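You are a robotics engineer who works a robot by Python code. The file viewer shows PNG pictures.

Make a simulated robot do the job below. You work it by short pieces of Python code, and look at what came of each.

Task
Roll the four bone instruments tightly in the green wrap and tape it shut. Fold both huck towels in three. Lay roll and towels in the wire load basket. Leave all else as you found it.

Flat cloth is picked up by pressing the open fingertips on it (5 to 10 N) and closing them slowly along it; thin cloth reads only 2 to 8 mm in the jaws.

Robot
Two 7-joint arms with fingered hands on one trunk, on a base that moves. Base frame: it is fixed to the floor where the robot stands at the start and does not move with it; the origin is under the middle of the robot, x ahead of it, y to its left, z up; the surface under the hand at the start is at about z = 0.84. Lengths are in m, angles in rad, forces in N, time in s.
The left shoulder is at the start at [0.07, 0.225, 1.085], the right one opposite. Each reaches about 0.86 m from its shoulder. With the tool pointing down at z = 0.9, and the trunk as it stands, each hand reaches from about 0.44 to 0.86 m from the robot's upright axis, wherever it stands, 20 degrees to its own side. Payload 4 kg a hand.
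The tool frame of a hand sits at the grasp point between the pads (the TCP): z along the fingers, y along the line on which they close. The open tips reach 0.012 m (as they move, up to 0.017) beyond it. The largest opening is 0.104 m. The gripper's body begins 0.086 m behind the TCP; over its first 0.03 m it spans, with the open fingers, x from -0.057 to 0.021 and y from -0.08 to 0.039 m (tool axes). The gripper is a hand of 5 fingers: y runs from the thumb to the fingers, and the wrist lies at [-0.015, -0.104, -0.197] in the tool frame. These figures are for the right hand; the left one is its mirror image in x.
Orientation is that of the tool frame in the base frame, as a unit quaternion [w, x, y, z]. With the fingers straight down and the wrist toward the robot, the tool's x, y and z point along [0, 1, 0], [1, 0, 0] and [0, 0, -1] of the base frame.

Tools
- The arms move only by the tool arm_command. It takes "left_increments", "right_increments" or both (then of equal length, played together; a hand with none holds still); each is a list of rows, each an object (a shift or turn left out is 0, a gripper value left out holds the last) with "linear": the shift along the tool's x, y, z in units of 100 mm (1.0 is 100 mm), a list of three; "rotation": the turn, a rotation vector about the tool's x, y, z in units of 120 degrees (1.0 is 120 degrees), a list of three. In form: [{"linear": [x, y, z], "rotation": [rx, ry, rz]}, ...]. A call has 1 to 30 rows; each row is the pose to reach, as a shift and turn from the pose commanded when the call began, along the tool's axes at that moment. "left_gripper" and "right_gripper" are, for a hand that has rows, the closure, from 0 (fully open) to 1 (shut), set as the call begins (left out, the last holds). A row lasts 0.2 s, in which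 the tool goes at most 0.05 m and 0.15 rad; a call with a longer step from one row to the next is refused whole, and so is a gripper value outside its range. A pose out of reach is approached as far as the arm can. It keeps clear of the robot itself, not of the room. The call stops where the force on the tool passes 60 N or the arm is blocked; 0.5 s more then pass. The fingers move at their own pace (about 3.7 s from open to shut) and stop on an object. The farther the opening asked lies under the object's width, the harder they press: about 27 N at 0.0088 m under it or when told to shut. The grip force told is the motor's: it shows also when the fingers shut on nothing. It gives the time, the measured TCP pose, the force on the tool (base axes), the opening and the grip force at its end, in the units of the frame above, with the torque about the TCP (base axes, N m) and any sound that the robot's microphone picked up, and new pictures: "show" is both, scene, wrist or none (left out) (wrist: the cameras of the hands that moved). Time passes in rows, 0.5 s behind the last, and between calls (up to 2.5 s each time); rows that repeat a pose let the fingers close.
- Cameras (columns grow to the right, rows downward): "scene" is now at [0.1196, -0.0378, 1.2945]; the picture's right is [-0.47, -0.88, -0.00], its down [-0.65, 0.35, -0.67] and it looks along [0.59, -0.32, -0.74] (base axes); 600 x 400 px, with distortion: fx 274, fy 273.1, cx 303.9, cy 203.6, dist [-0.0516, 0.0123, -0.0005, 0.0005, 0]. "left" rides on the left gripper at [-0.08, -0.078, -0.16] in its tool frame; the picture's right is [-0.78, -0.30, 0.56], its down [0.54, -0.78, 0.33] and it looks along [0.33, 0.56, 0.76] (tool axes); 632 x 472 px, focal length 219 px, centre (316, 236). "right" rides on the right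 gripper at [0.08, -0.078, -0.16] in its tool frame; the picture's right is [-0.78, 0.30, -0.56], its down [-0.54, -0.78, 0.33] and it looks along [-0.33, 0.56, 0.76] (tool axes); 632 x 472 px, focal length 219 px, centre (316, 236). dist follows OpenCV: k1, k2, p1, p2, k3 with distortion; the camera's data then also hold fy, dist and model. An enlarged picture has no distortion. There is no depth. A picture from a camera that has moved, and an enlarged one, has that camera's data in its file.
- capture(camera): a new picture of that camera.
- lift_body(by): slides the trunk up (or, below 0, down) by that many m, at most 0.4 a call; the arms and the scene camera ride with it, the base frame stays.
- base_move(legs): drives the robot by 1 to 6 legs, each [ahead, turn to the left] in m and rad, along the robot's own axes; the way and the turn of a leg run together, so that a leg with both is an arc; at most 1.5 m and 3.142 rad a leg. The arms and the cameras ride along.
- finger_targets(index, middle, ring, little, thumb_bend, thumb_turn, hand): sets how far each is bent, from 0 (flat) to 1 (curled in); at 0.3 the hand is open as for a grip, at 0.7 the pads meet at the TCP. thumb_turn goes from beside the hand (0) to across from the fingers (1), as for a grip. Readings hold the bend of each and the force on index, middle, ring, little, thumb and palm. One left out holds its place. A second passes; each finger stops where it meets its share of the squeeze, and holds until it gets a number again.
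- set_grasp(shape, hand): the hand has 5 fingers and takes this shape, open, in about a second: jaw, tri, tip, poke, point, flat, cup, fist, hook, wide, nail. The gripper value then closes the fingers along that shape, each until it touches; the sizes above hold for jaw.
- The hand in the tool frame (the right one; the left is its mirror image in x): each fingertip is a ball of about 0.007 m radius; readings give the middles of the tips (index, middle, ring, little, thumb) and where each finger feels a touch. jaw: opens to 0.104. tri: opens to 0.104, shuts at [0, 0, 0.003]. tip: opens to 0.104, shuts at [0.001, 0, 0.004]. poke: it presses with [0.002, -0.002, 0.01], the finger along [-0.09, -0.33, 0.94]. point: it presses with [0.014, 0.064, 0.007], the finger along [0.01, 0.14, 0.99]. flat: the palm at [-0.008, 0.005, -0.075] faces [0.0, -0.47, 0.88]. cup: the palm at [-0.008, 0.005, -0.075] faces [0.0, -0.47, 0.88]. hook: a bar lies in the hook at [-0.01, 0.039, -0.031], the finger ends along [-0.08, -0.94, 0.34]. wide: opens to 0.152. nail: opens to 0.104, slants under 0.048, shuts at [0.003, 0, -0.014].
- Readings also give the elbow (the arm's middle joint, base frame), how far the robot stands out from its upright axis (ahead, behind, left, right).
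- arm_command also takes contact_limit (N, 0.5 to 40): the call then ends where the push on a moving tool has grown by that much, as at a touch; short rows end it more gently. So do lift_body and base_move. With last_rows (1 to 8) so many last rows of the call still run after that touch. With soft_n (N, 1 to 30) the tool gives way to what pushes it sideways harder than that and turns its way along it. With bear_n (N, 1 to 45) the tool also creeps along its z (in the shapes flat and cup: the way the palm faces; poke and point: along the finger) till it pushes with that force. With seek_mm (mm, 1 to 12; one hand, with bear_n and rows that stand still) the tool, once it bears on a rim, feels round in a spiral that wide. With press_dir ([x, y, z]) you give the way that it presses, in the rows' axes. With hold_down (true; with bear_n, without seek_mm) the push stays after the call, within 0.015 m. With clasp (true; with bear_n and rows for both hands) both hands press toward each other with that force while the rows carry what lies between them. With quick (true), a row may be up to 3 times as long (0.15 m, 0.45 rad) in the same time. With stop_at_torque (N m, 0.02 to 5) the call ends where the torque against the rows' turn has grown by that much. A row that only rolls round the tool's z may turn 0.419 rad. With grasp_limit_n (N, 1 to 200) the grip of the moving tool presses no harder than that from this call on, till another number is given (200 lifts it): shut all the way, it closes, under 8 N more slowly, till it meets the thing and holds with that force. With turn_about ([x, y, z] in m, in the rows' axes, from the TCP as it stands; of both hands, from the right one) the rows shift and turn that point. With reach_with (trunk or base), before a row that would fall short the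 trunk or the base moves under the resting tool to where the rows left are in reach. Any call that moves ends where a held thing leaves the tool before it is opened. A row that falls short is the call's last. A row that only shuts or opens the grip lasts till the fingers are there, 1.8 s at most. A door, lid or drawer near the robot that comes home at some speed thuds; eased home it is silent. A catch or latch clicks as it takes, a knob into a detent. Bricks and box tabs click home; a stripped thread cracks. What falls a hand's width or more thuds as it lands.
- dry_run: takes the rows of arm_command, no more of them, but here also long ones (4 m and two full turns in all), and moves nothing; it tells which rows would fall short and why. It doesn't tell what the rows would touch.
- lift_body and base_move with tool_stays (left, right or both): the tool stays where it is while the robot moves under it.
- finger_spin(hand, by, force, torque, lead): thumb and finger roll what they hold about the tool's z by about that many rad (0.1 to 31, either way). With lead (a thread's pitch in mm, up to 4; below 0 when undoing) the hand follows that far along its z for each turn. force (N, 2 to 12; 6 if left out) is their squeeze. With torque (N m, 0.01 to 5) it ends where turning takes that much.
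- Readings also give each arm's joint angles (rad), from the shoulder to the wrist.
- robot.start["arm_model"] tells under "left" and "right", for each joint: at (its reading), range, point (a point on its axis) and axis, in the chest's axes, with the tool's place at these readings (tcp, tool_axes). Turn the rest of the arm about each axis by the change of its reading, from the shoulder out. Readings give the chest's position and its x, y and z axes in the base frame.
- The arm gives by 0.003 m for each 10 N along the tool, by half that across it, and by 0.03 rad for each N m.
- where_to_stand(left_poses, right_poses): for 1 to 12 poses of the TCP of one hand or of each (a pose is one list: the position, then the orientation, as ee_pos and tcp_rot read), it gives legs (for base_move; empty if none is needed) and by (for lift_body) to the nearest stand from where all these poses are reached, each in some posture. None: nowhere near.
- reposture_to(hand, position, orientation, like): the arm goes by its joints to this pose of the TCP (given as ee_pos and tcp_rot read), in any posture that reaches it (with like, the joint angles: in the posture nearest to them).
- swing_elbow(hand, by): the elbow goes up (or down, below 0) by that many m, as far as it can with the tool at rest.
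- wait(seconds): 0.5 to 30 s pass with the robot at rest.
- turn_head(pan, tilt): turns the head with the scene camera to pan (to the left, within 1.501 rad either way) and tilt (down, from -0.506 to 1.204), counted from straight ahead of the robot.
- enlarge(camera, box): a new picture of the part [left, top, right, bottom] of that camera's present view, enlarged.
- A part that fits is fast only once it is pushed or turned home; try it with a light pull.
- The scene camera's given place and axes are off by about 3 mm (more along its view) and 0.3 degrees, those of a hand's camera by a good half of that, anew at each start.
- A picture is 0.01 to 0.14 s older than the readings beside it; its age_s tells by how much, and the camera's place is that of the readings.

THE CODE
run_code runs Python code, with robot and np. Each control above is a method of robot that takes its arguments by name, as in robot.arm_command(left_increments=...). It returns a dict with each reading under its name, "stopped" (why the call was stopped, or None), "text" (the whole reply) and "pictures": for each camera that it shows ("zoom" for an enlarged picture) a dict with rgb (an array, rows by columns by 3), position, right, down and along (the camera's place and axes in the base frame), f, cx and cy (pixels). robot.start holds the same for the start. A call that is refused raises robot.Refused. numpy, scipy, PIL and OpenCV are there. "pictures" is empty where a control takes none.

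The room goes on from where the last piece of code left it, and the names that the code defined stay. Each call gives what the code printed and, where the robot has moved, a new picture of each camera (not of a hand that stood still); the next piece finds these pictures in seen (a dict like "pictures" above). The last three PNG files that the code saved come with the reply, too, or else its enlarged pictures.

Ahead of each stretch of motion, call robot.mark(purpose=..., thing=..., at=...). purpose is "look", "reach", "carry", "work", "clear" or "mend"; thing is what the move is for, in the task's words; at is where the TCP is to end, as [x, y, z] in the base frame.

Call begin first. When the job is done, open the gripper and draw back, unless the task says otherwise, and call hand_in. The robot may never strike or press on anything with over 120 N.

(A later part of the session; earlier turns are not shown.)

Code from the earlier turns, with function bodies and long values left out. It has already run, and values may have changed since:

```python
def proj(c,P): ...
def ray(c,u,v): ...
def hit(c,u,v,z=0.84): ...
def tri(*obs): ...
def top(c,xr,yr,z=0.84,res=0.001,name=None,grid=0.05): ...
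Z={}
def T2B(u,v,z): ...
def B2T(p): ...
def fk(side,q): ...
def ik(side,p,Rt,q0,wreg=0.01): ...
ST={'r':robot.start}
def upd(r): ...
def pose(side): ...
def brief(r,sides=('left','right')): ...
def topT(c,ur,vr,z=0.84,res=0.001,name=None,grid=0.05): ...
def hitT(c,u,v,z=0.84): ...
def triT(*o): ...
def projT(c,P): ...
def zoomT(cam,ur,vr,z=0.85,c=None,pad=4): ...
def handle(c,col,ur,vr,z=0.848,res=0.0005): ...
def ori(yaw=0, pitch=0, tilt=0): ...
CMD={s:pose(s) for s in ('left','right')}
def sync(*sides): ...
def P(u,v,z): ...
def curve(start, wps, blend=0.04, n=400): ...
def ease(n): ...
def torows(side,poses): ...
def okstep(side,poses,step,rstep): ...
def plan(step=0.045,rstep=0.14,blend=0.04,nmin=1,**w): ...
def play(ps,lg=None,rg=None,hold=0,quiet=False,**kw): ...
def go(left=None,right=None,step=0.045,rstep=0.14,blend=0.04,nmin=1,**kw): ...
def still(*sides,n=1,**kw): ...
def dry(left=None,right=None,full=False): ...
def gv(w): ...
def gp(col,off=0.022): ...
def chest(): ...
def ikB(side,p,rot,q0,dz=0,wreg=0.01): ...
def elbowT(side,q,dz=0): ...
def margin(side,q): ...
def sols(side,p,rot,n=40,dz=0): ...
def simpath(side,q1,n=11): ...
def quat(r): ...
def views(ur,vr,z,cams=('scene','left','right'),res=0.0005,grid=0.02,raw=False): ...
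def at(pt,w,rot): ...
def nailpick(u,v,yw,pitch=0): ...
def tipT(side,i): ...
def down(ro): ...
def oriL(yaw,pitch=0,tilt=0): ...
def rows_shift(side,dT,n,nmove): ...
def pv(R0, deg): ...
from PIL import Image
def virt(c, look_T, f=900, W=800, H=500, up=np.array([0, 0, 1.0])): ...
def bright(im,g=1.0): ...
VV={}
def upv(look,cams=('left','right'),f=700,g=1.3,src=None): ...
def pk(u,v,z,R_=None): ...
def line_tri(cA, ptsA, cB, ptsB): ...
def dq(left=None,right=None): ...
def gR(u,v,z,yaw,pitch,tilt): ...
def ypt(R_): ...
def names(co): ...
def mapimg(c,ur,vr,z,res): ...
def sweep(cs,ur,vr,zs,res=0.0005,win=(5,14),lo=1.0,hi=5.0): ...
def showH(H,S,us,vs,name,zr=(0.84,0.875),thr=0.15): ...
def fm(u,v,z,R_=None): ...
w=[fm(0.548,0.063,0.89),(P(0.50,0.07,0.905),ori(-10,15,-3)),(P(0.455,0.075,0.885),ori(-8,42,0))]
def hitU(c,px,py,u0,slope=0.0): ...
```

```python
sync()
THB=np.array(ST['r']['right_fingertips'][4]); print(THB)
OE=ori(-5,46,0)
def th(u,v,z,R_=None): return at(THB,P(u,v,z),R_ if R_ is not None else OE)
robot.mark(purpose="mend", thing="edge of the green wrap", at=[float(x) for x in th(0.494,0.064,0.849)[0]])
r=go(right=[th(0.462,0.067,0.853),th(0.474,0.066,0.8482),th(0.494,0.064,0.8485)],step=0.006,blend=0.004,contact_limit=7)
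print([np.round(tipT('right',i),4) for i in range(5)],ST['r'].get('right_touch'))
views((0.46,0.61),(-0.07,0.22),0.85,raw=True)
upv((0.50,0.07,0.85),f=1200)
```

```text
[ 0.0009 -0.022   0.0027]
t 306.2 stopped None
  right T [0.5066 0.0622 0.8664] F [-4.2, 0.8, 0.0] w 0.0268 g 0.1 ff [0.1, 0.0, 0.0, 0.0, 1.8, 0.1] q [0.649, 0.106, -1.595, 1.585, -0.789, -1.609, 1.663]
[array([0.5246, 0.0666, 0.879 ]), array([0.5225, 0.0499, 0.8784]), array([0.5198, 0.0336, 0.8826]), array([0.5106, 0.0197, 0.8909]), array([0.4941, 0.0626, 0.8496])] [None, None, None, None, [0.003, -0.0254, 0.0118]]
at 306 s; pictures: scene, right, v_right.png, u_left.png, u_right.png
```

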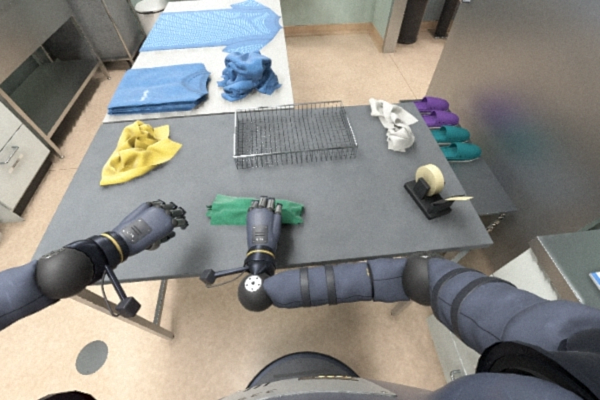

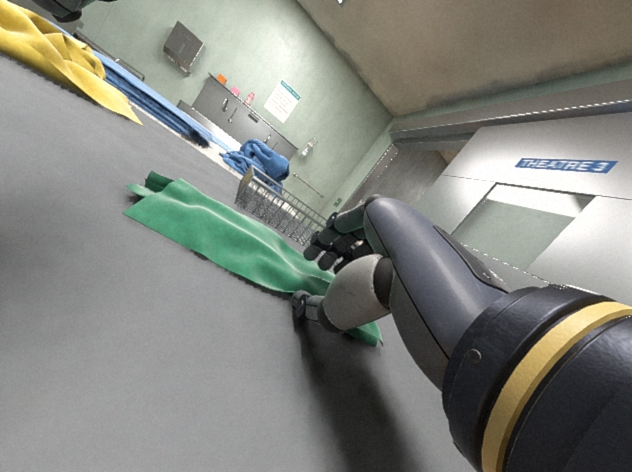

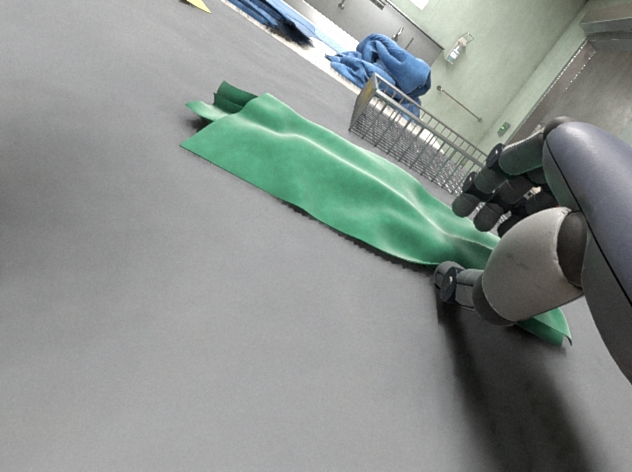

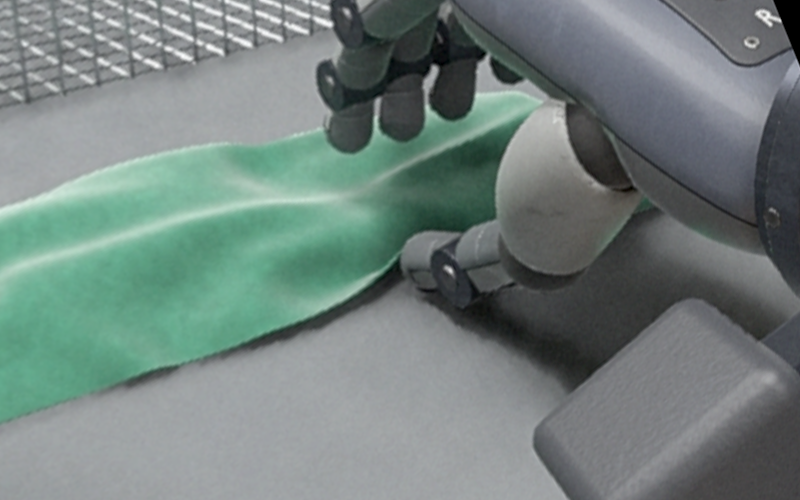

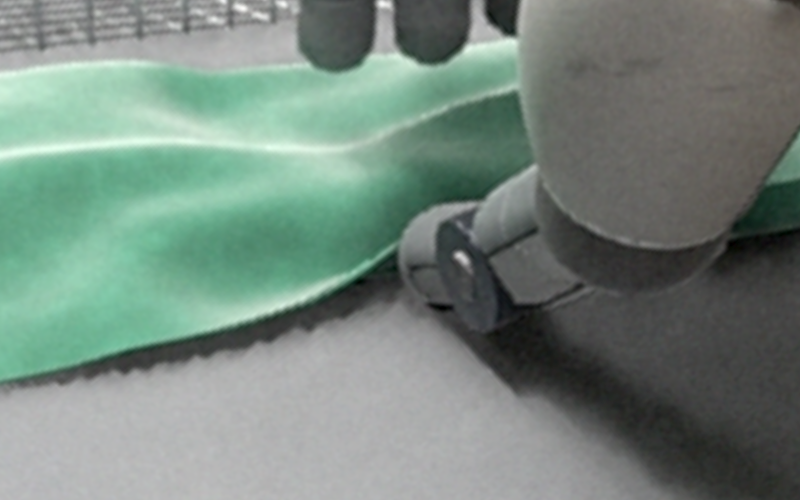

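```python
sync()
r=go(right=[th(0.499,0.0635,0.853),th(0.507,0.063,0.861)],step=0.003,blend=0.003,contact_limit=7)
print([np.round(tipT('right',i),4) for i in range(5)],ST['r'].get('right_touch'))
views((0.46,0.61),(-0.07,0.22),0.85,raw=True)
zl=zoomT('left',(0.47,0.56),(0.0,0.13),0.855); zr=zoomT('right',(0.47,0.56),(0.0,0.13),0.855)
upv((0.51,0.07,0.855),f=1300,src={'left':zl,'right':zr})
```

```text
t 308.2 stopped None
  right T [0.521  0.0604 0.8782] F [-3.3, -0.5, -3.4] w 0.0284 g 0.0 ff [0.0, 0.0, 0.1, 0.1, 0.0, 0.0] q [0.684, 0.112, -1.585, 1.59, -0.763, -1.6, 1.653]
[array([0.5389, 0.0648, 0.891 ]), array([0.5368, 0.0481, 0.8904]), array([0.5341, 0.0318, 0.8946]), array([0.5247, 0.0179, 0.9028]), array([0.508 , 0.061 , 0.8601])] None
at 308 s; pictures: scene, right, v_right.png, u_left.png, u_right.png
```

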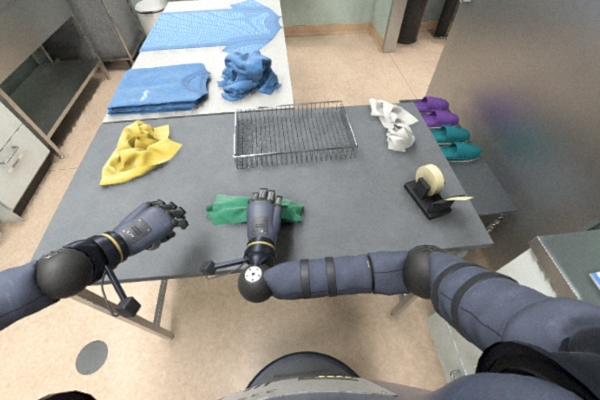

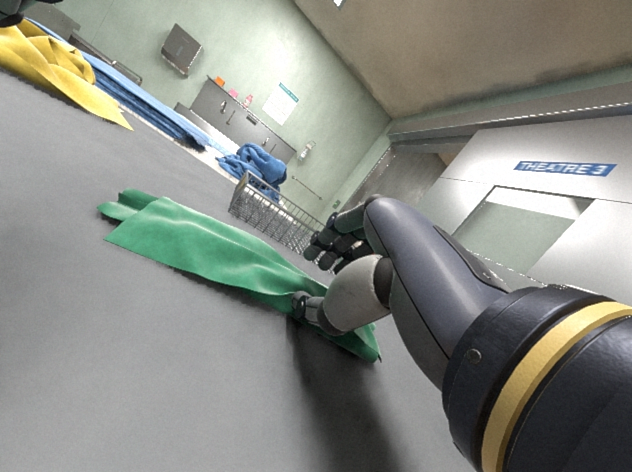

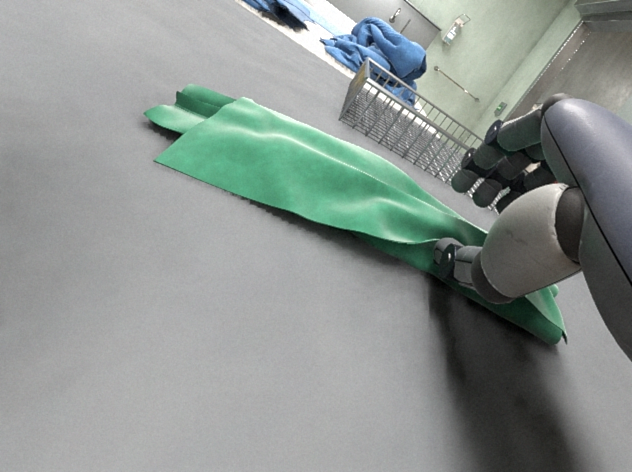

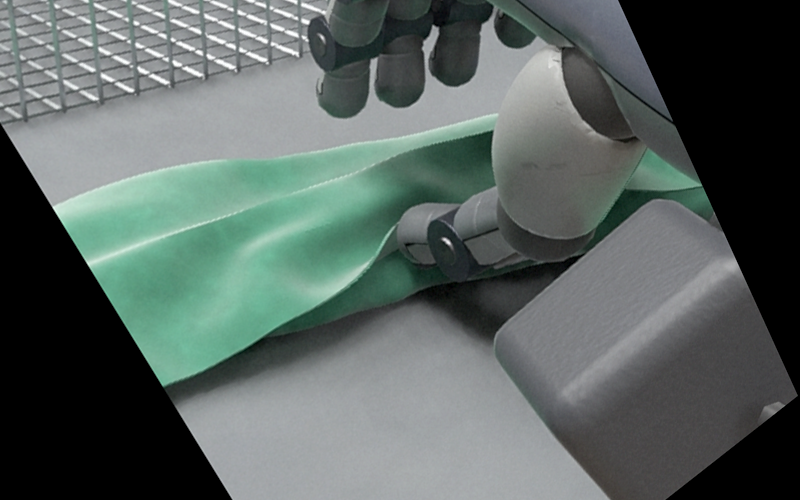

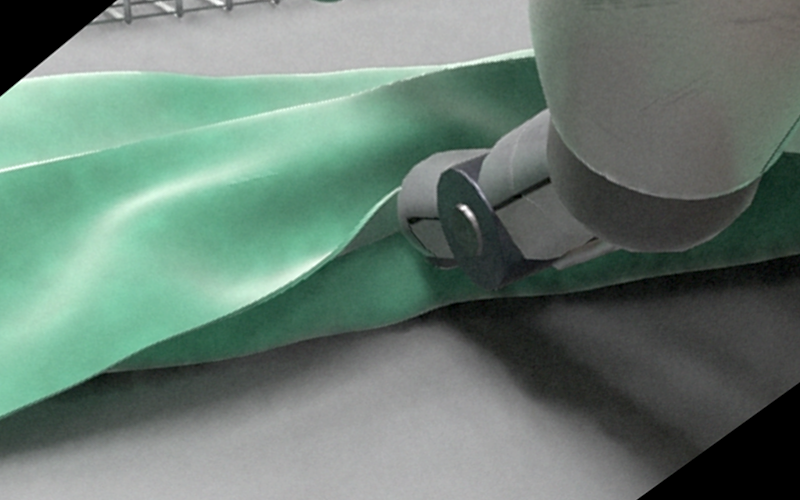

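```python
r=go(right=[th(0.521,0.062,0.8645,ori(-5,42,0))],step=0.004,contact_limit=7)
print([np.round(tipT('right',i),4) for i in range(5)],ST['r'].get('right_touch'))
zl=zoomT('left',(0.47,0.57),(0.0,0.14),0.86); zr=zoomT('right',(0.47,0.57),(0.0,0.14),0.86); zs=zoomT('scene',(0.47,0.62),(-0.06,0.22),0.86)
upv((0.525,0.07,0.86),f=1300,src={'left':zl,'right':zr})
Image.fromarray(zs['rgb']).save('u_s.png')
```

```text
t 309.7 stopped None
  right T [0.5357 0.0595 0.8801] F [-4.0, 1.7, -0.5] w 0.0284 g 0.1 ff [0.1, 0.1, 0.0, 0.0, 0.1, 0.0] q [0.703, 0.115, -1.532, 1.593, -0.677, -1.557, 1.614]
[array([0.5544, 0.0638, 0.8917]), array([0.5523, 0.0472, 0.8911]), array([0.5499, 0.0308, 0.8953]), array([0.5411, 0.0168, 0.9041]), array([0.5215, 0.0603, 0.8629])] None
at 310 s; pictures: scene, right, u_left.png, u_right.png, u_s.png
```

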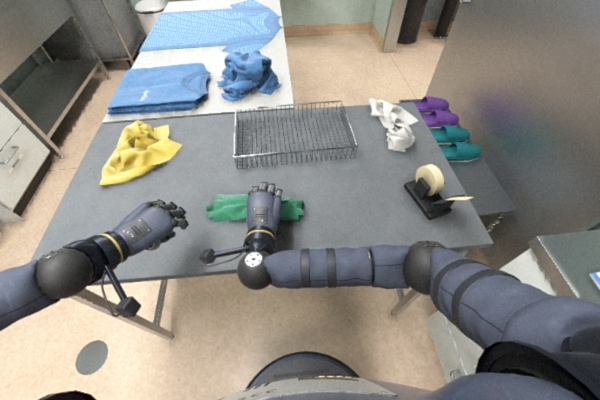

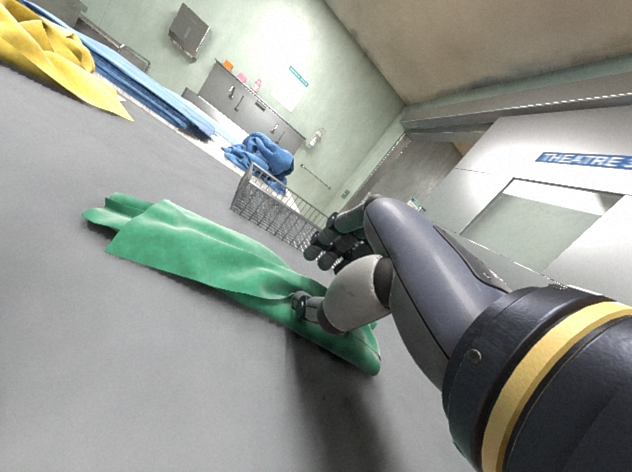

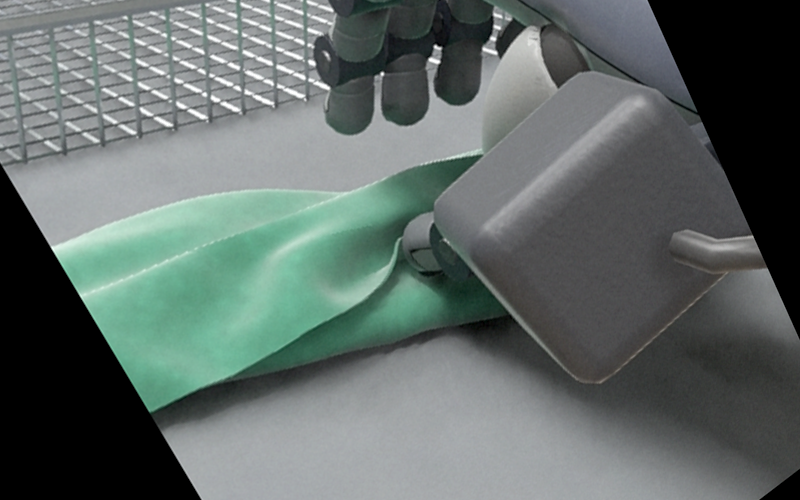

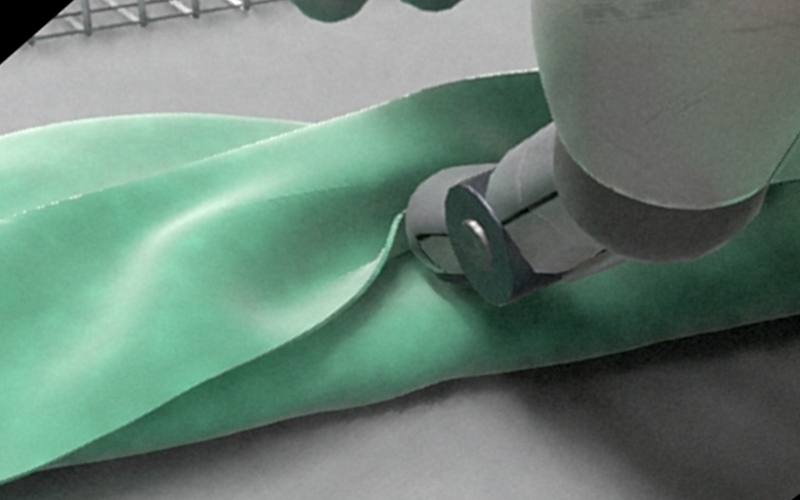

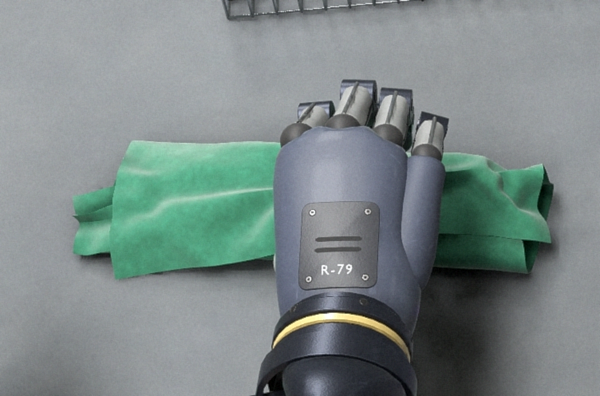

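```python
for p_ in [(300,125),(400,97),(470,77),(540,70)]:
    print('R',p_,np.round(hitU(VV['right'],*p_,0.535,0.15),4))
sync()
OE2=ori(-6,12,-3)
tg=th(0.522,0.062,0.8648,OE2); print(np.round(B2T(tg[0]),4))
r=go(right=[tg],step=0.006,rstep=0.1,contact_limit=7)
print([np.round(tipT('right',i),4) for i in range(5)],ST['r'].get('right_touch'))
zl=zoomT('left',(0.47,0.59),(0.0,0.14),0.86); zr=zoomT('right',(0.47,0.59),(0.0,0.14),0.86)
upv((0.535,0.07,0.86),f=1300,src={'left':zl,'right':zr})
```

```text
R (300, 125) [0.5463 0.0753 0.8733]
R (400, 97) [0.5439 0.0592 0.8756]
R (470, 77) [0.5421 0.0475 0.8773]
R (540, 70) [0.5403 0.0353 0.8769]
[0.5427 0.0588 0.872 ]
t 311.7 stopped None
  right T [0.543  0.0592 0.873 ] F [-2.5, -0.9, -0.3] w 0.0284 g 0.3 ff [0.0, 0.0, 0.0, 0.1, 0.0, 0.0] q [0.763, 0.113, -1.25, 1.627, -0.063, -1.524, 1.356]
[array([0.565 , 0.063 , 0.8741]), array([0.5626, 0.0464, 0.873 ]), array([0.5623, 0.0297, 0.8763]), array([0.5588, 0.0147, 0.8868]), array([0.5221, 0.0611, 0.8653])] None
at 312 s; pictures: scene, right, u_left.png, u_right.png
```

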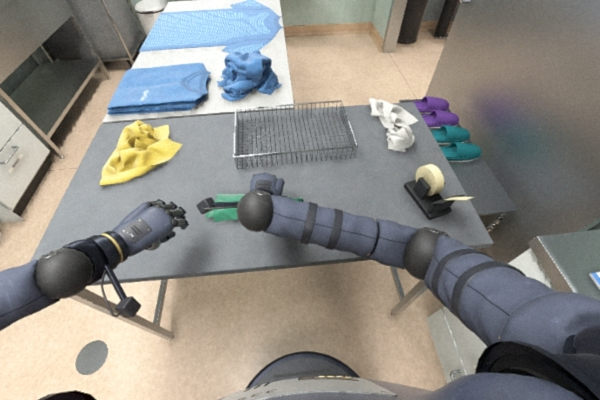

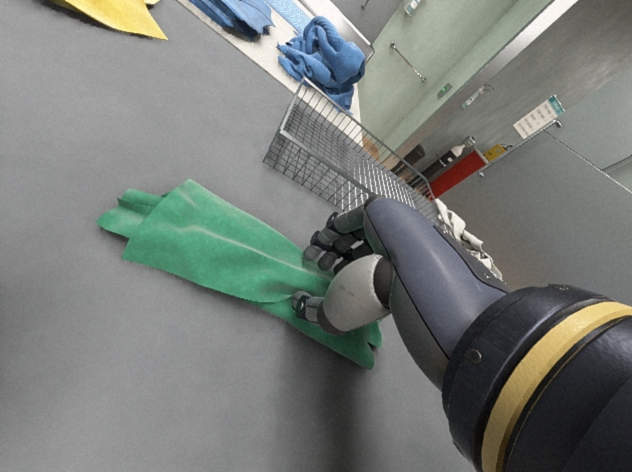

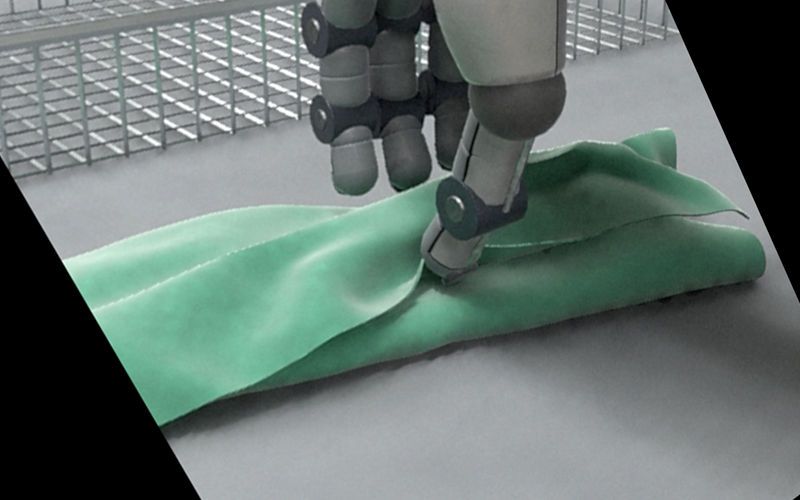

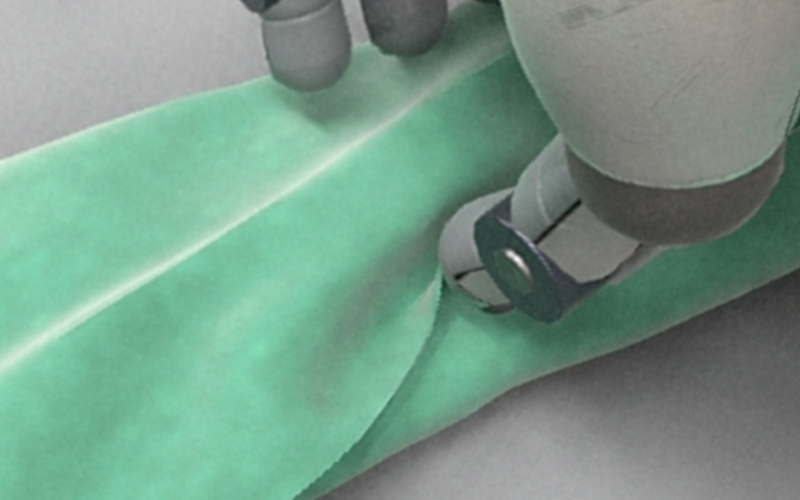

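```python
OE3=ori(-6,2,-3)
r=go(right=[th(0.522,0.062,0.8645,OE3)],step=0.006,rstep=0.1,contact_limit=7)
r=still('right',n=7,rg=1,grasp_limit_n=7.5)
print([np.round(tipT('right',i),4) for i in range(5)],ST['r'].get('right_touch'))
zl=zoomT('left',(0.47,0.59),(0.0,0.14),0.86); zr=zoomT('right',(0.47,0.59),(0.0,0.14),0.86)
upv((0.535,0.07,0.86),f=1100,src={'left':zl,'right':zr})
```

```text
t 312.7 stopped None
  right T [0.5439 0.0585 0.8687] F [-2.2, 0.4, 0.5] w 0.0284 g 0.1 ff [0.0, 0.0, 0.0, 0.0, 0.0, 0.0] q [0.784, 0.087, -1.161, 1.56, 0.119, -1.543, 1.264]
t 316.0 stopped None
  right T [0.5439 0.0585 0.8688] F [-2.0, -0.1, 0.7] w 0.0 g 7.3 ff [0.0, 0.0, 0.0, 0.0, 0.0, 0.1] q [0.784, 0.087, -1.161, 1.562, 0.117, -1.541, 1.264]
[array([0.5493, 0.0657, 0.865 ]), array([0.5441, 0.0479, 0.8639]), array([0.54  , 0.031 , 0.8659]), array([0.5401, 0.0149, 0.8783]), array([0.5363, 0.0602, 0.8646])] None
at 316 s; pictures: scene, right, u_left.png, u_right.png
```

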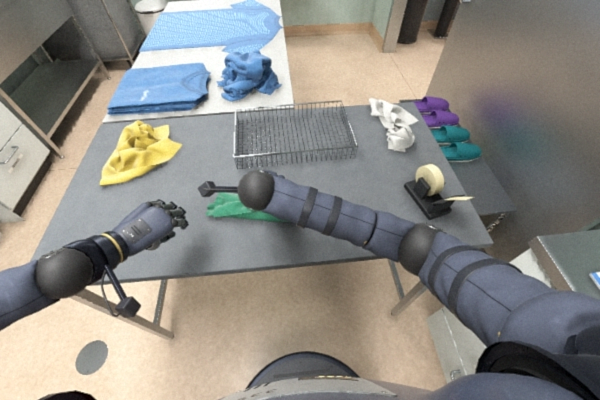

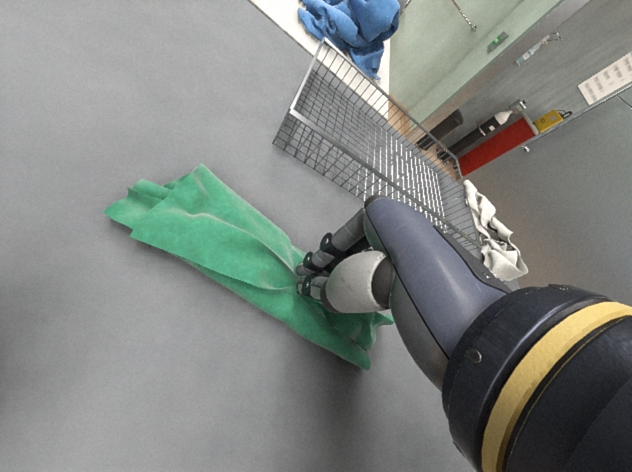

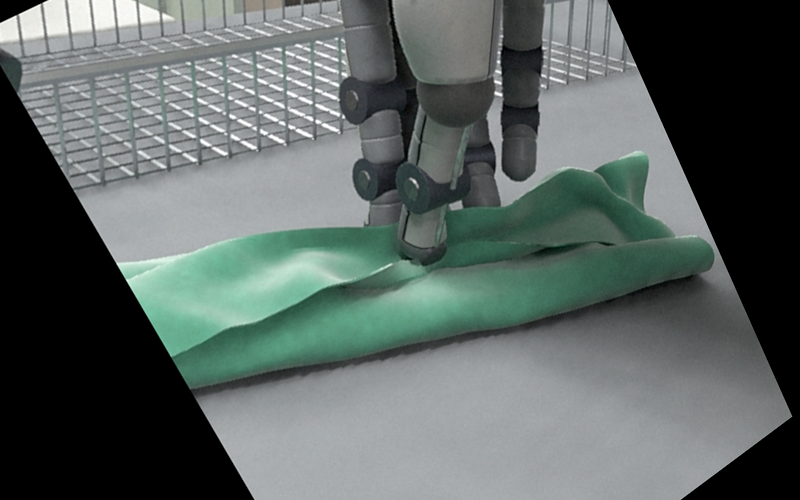

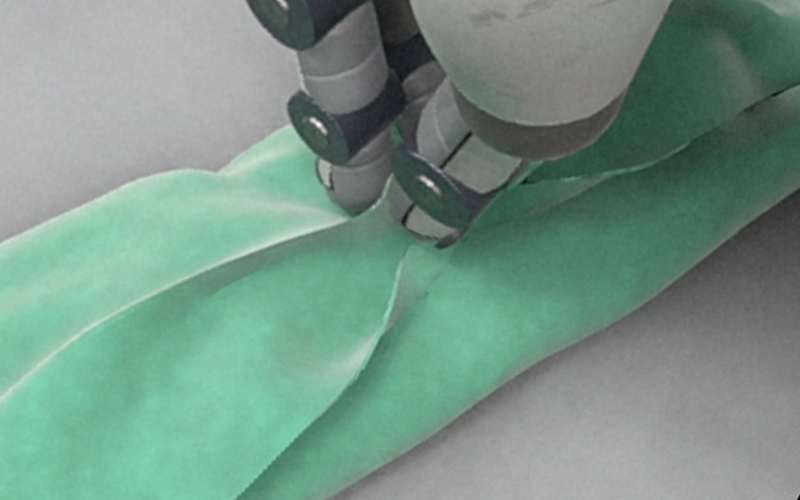

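```python
sync()
robot.mark(purpose="mend", thing="open the top layer of the green wrap", at=[float(x) for x in P(0.585,0.062,0.90)])
r=go(right=[(P(0.556,0.06,0.89),ori(-8,0,-8)),(P(0.585,0.062,0.90),ori(-10,-8,-15))],step=0.01,blend=0.015,grasp_limit_n=13)
views((0.47,0.62),(-0.07,0.22),0.855,raw=True)
upv((0.545,0.08,0.86),f=850)
_=topT(Z['right'],(0.46,0.64),(-0.07,0.23),0.855,0.0005,'u_top.png',0.02)
```

```text
t 318.3 stopped None
  right T [0.5854 0.0621 0.8992] F [-2.1, 2.3, -0.4] w 0.0 g 13.2 ff [0.0, 0.0, 0.1, 0.0, 0.1, 0.0] q [0.838, 0.072, -0.965, 1.435, 0.351, -1.456, 1.237]
at 318 s; pictures: scene, right, u_left.png, u_right.png, u_top.png
```

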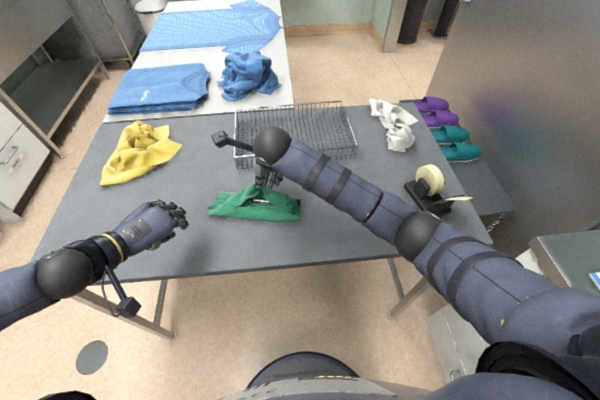

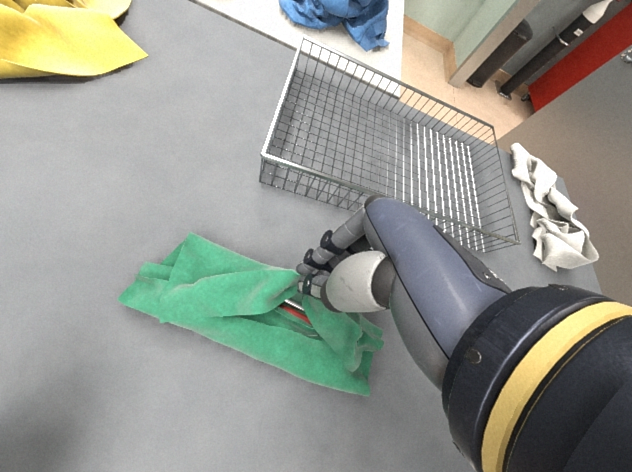

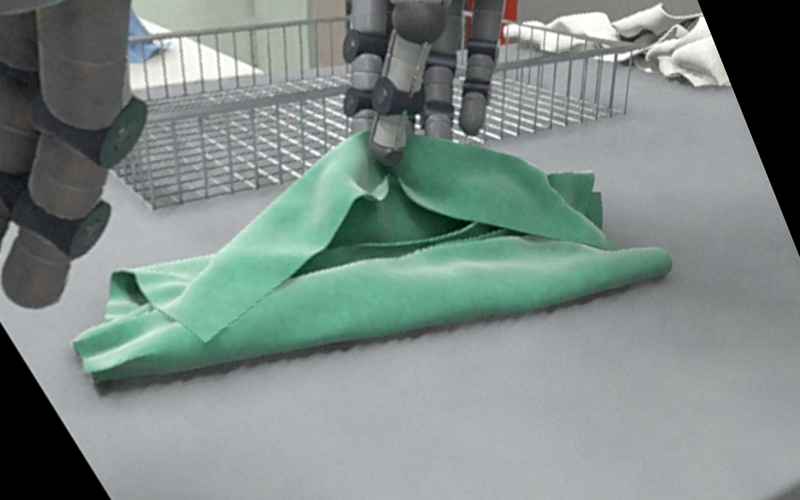

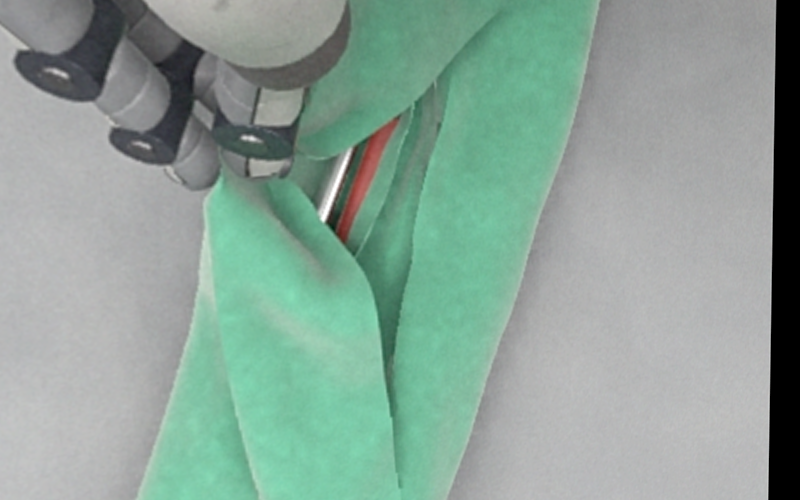

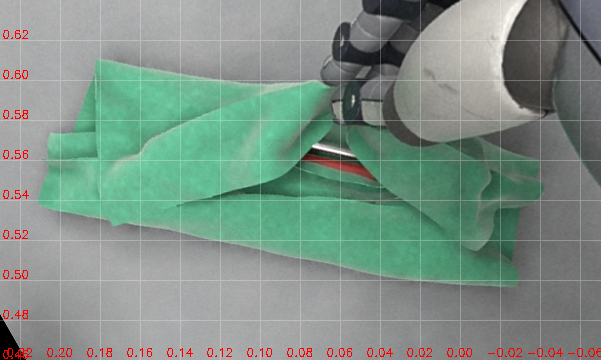

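```python
zr=zoomT('right',(0.525,0.575),(0.01,0.11),0.857); zs=zoomT('scene',(0.49,0.61),(-0.06,0.22),0.857); zl=zoomT('left',(0.52,0.59),(0.02,0.21),0.857)
Image.fromarray(bright(zr['rgb'],1.3)).save('a.png');Image.fromarray(bright(zs['rgb'],1.3)).save('b.png')
upv((0.555,0.13,0.858),cams=('left',),f=1500,src={'left':zl})
```

```text
at 318 s; pictures: a.png, b.png, u_left.png
```

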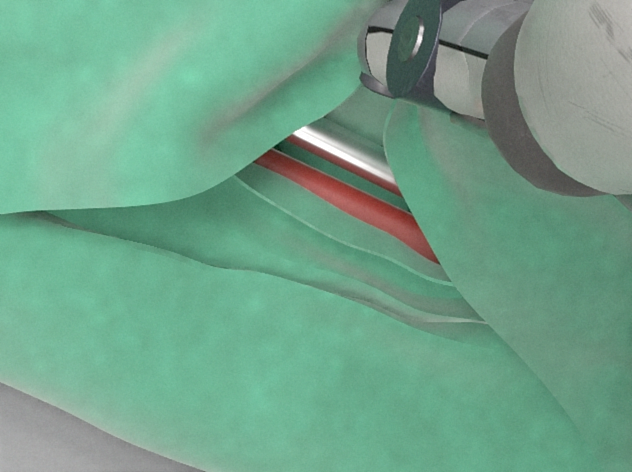

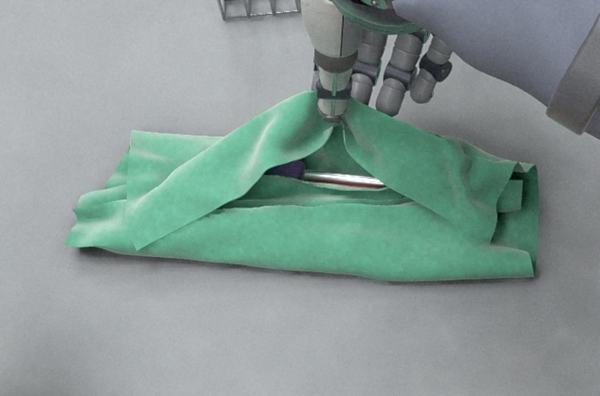

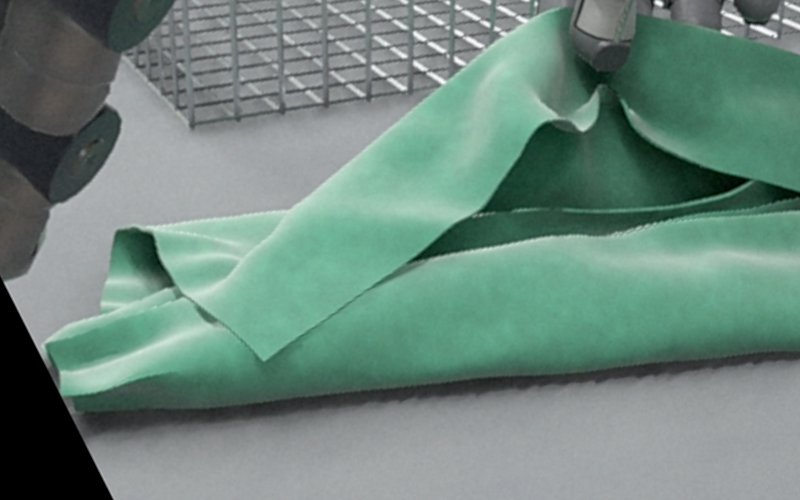

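```python
print('shaft',line_tri(zr,[(305,135),(345,155),(385,176)],zs,[(290,176),(305,178),(385,184),(400,185)]))
print('fin',line_tri(zr,[(240,180),(290,212),(330,232),(400,262),(445,282)],VV['left'],[(440,214),(470,213),(540,209),(600,211),(690,203),(750,182)]))
print('crest',line_tri(zr,[(60,220),(120,237),(215,267),(320,290),(400,315)],VV['left'],[(380,275),(410,262),(500,245),(600,237),(700,220),(790,211)]))
for z_ in (0.854,0.866):
    print('red near/far edge at',z_,np.round(hitT(zr,330,205,z_),4),np.round(hitT(zr,345,183,z_),4))
print('near fold',line_tri(zr,[(20,392),(100,430),(190,466)],VV['left'],[(80,408),(300,395),(500,375),(790,350)]))
print(np.round(B2T(np.array(zr['position'])),3))
```

```text
shaft [[0.5683 0.0694 0.8421 0.0001]
 [0.5662 0.0606 0.8424 0.0003]
 [0.5639 0.0517 0.8431 0.0004]]
fin [[0.5563 0.0818 0.8588 0.    ]
 [0.5528 0.0717 0.8588 0.0001]
 [0.5509 0.0637 0.859  0.0002]
 [0.5482 0.05   0.8605 0.0001]
 [0.5464 0.0416 0.8629 0.0001]]
crest [[0.5438 0.1103 0.8603 0.    ]
 [0.543  0.0996 0.8595 0.0002]
 [0.5413 0.0823 0.8587 0.0003]
 [0.5411 0.0632 0.8583 0.0002]
 [0.5395 0.0475 0.858  0.0001]]
red near/far edge at 0.854 [0.5557 0.0637 0.854 ] [0.56   0.0618 0.854 ]
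red near/far edge at 0.866 [0.5549 0.066  0.866 ] [0.5591 0.0642 0.866 ]
near fold [[0.5155 0.1083 0.8425 0.0004]
 [0.512  0.0934 0.8423 0.0001]
 [0.5087 0.0763 0.8417 0.0001]]
[0.542 0.108 1.085]
at 318 s; pictures: none, as the robot has not moved
```

```python
sync()
robot.mark(purpose="work", thing="inner flap of the green wrap", at=[float(x) for x in P(0.53,0.07,0.885)])
r=upd(robot.set_grasp(shape='poke',hand='left')); sync()
BL=np.array(ST['r']['left_fingertips'][0]); print(BL)
OLp=ori(-25,35,0)
def pl_(u,v,z,R_=None): return at(BL,P(u,v,z),R_ if R_ is not None else OLp)
wl=[pl_(0.48,0.15,0.905,ori(-35,33,0)),pl_(0.532,0.072,0.882)]
wr=[(P(0.603,0.056,0.893),ori(-10,-28,-20))]
print(dq(wl+[pl_(0.58,0.062,0.866)],wr))
r=go(left=wl,right=wr,step=0.03,blend=0.03)
views((0.49,0.62),(-0.07,0.22),0.855,raw=True)
upv((0.555,0.07,0.86),f=1000)
_=topT(Z['right'],(0.46,0.64),(-0.07,0.23),0.857,0.0005,'u_top.png',0.02)
```

```text
[-0.0026  0.0001  0.0027]
every row is in reach
t 322.5 stopped None
  left T [0.5307 0.074  0.884 ] F [-2.2, 1.4, 2.7] w 0.0 g 0.1 ff [0.1, 0.1, 0.0, 0.0, 0.1, 0.0] q [0.22, 0.595, -0.761, 1.983, -0.161, -0.6, 0.785]
  right T [0.6027 0.0556 0.893 ] F [-2.2, 2.3, 0.2] w 0.0 g 13.3 ff [0.0, 0.1, 0.1, 0.1, 0.0, 0.0] q [0.915, 0.005, -0.787, 1.108, 0.654, -1.464, 1.066]
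at 322 s; pictures: scene, right, left, u_left.png, u_right.png, u_top.png
```

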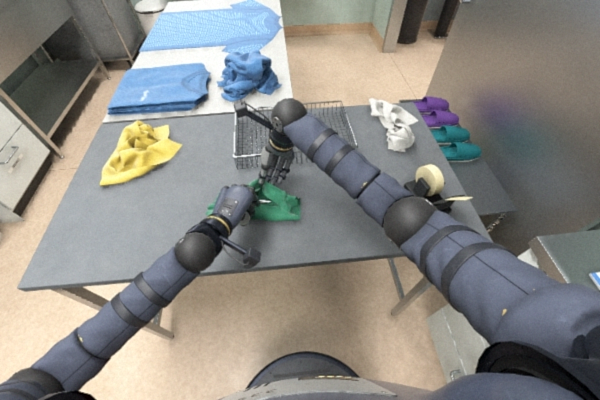

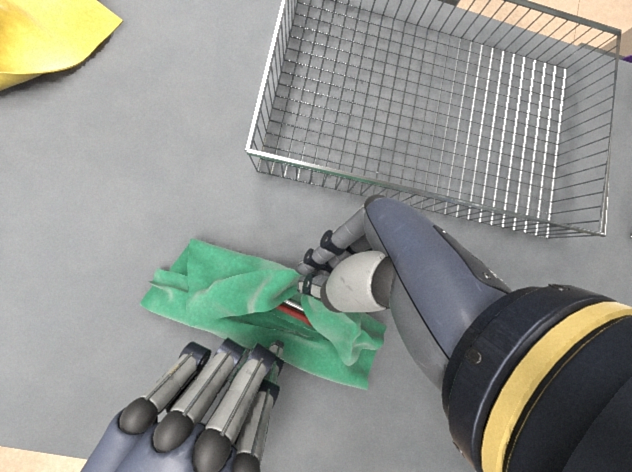

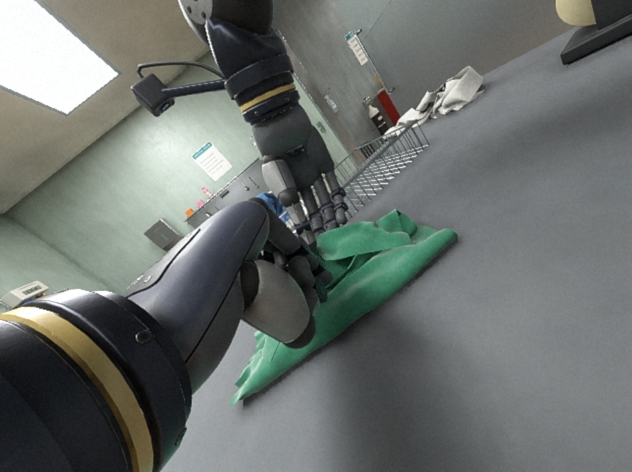

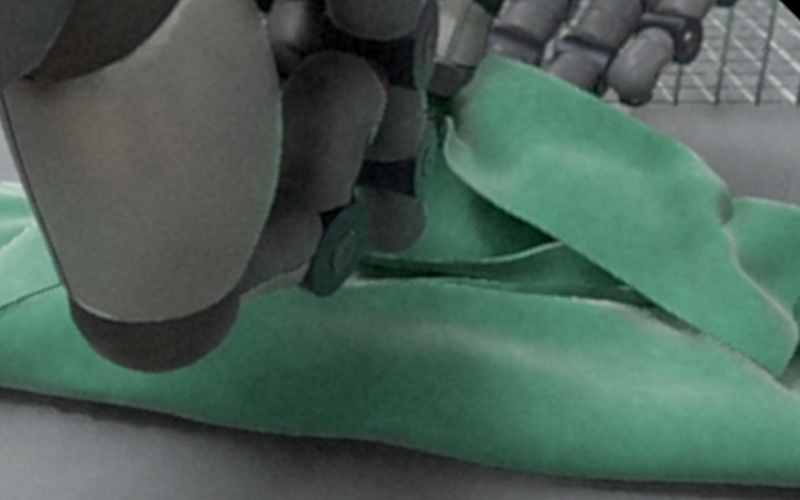

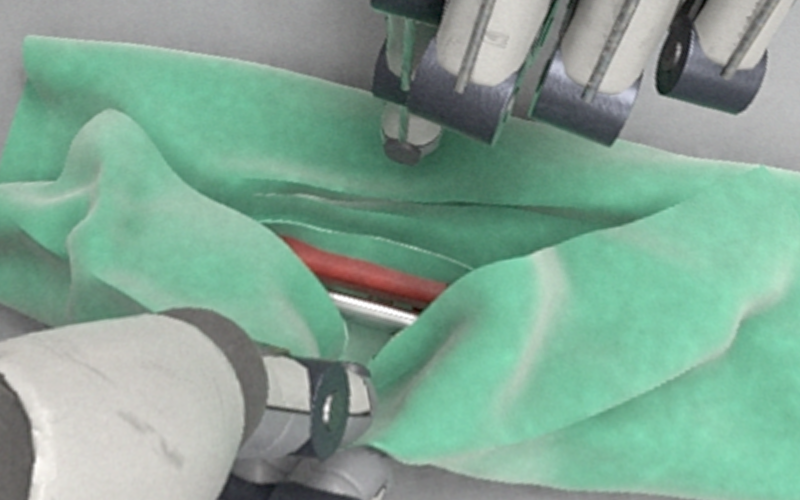

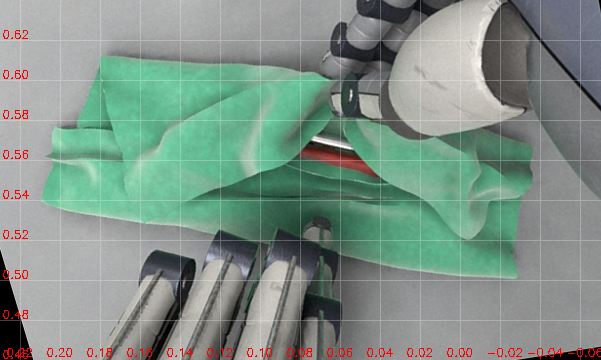

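```python
robot.mark(purpose="work", thing="inner flap of the green wrap", at=[float(x) for x in pl_(0.568,0.061,0.865)[0]])
r=go(left=[pl_(0.546,0.066,0.874),pl_(0.5485,0.065,0.866)],step=0.005,blend=0.004,contact_limit=6)
r=still('left',n=3,bear_n=4,press_dir=down(OLp))
b_=tipT('left',0); print(np.round(b_,4),ST['r'].get('left_touch'))
sync()
p_,r_=CMD['left']
r=go(left=[(p_+P(0.020,-0.004,0),r_)],step=0.004,bear_n=4,press_dir=down(OLp))
print(np.round(tipT('left',0),4),ST['r'].get('left_touch'))
views((0.49,0.62),(-0.07,0.22),0.855,raw=True)
upv((0.555,0.07,0.86),f=1000)
_=topT(Z['right'],(0.46,0.64),(-0.07,0.23),0.857,0.0005,'u_top.png',0.02)
```

```text
t 324.3 stopped None
  left T [0.5469 0.0672 0.8679] F [-1.0, -0.5, 3.9] w 0.0 g 0.0 ff [0.1, 0.1, 0.0, 0.1, 0.0, 0.1] q [0.243, 0.548, -0.77, 1.888, -0.171, -0.552, 0.777]
t 325.1 stopped None
  left T [0.5468 0.0672 0.868 ] F [-1.1, -0.6, 4.0] w 0.0 g 0.1 ff [0.0, 0.1, 0.1, 0.0, 0.1, 0.1] q [0.243, 0.548, -0.77, 1.888, -0.171, -0.552, 0.777]
[0.5477 0.0635 0.8657] None
t 327.0 stopped None
  left T [0.5672 0.0632 0.8649] F [-3.4, 0.9, 0.8] w 0.0 g 0.0 ff [0.0, 0.0, 0.1, 0.0, 0.0, 0.0] q [0.297, 0.52, -0.782, 1.815, -0.145, -0.529, 0.764]
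[0.5681 0.0595 0.8626] None
at 327 s; pictures: scene, left, u_left.png, u_right.png, u_top.png
```

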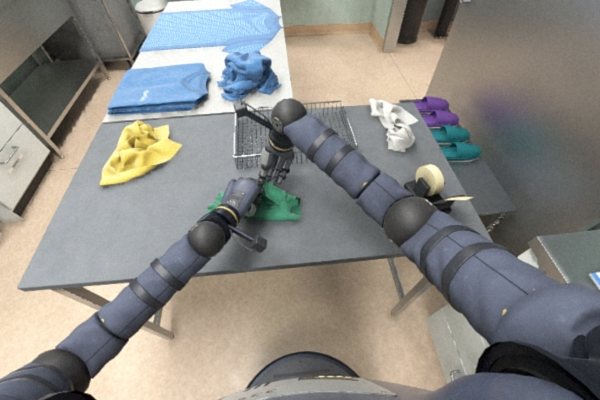

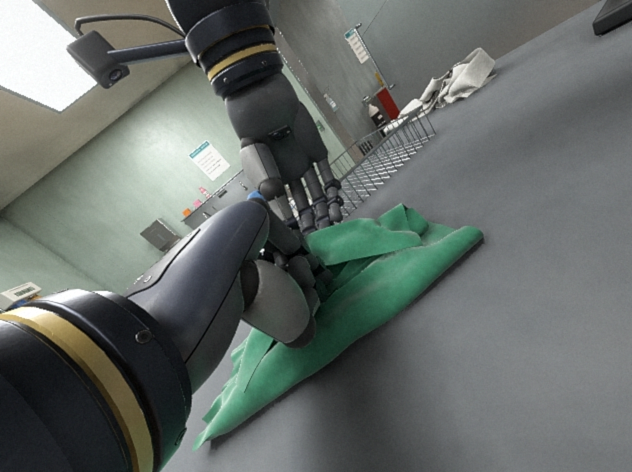

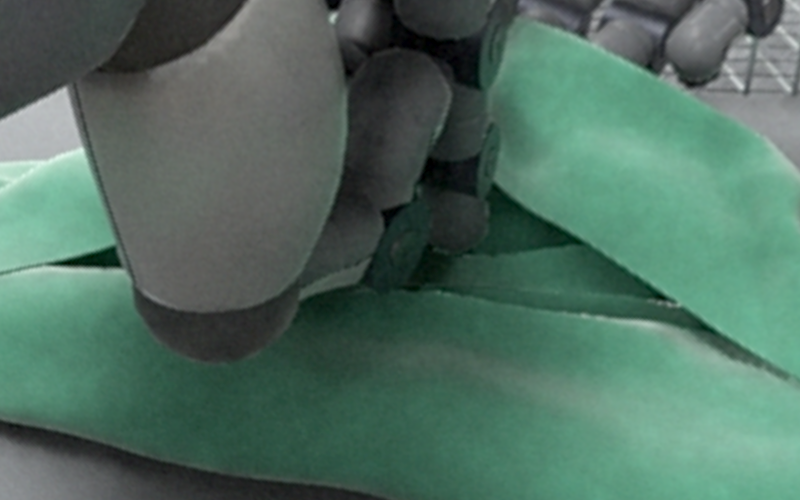

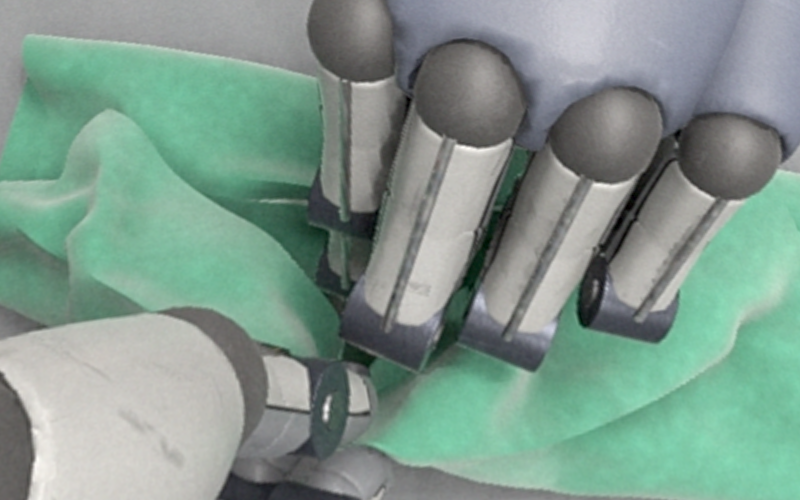

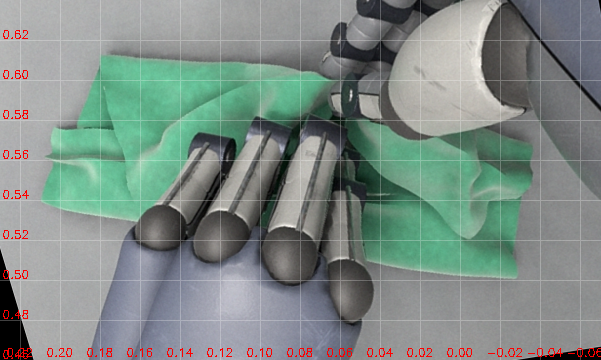

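```python
sync()
r=go(left=[pl_(0.565,0.061,0.872),pl_(0.532,0.072,0.882)],step=0.012,blend=0.005)
views((0.49,0.62),(-0.07,0.22),0.855,raw=True)
zr=zoomT('right',(0.525,0.585),(0.0,0.13),0.857)
upv((0.555,0.07,0.86),f=1000)
_=topT(zr,(0.51,0.60),(-0.01,0.14),0.857,0.0002,'u_top.png',0.01)
```

```text
t 328.8 stopped None
  left T [0.5312 0.0751 0.8835] F [-2.8, -1.1, 2.8] w 0.0 g 0.0 ff [0.0, 0.0, 0.0, 0.0, 0.0, 0.0] q [0.208, 0.585, -0.745, 1.983, -0.161, -0.602, 0.771]
at 329 s; pictures: scene, left, u_left.png, u_right.png, u_top.png
```

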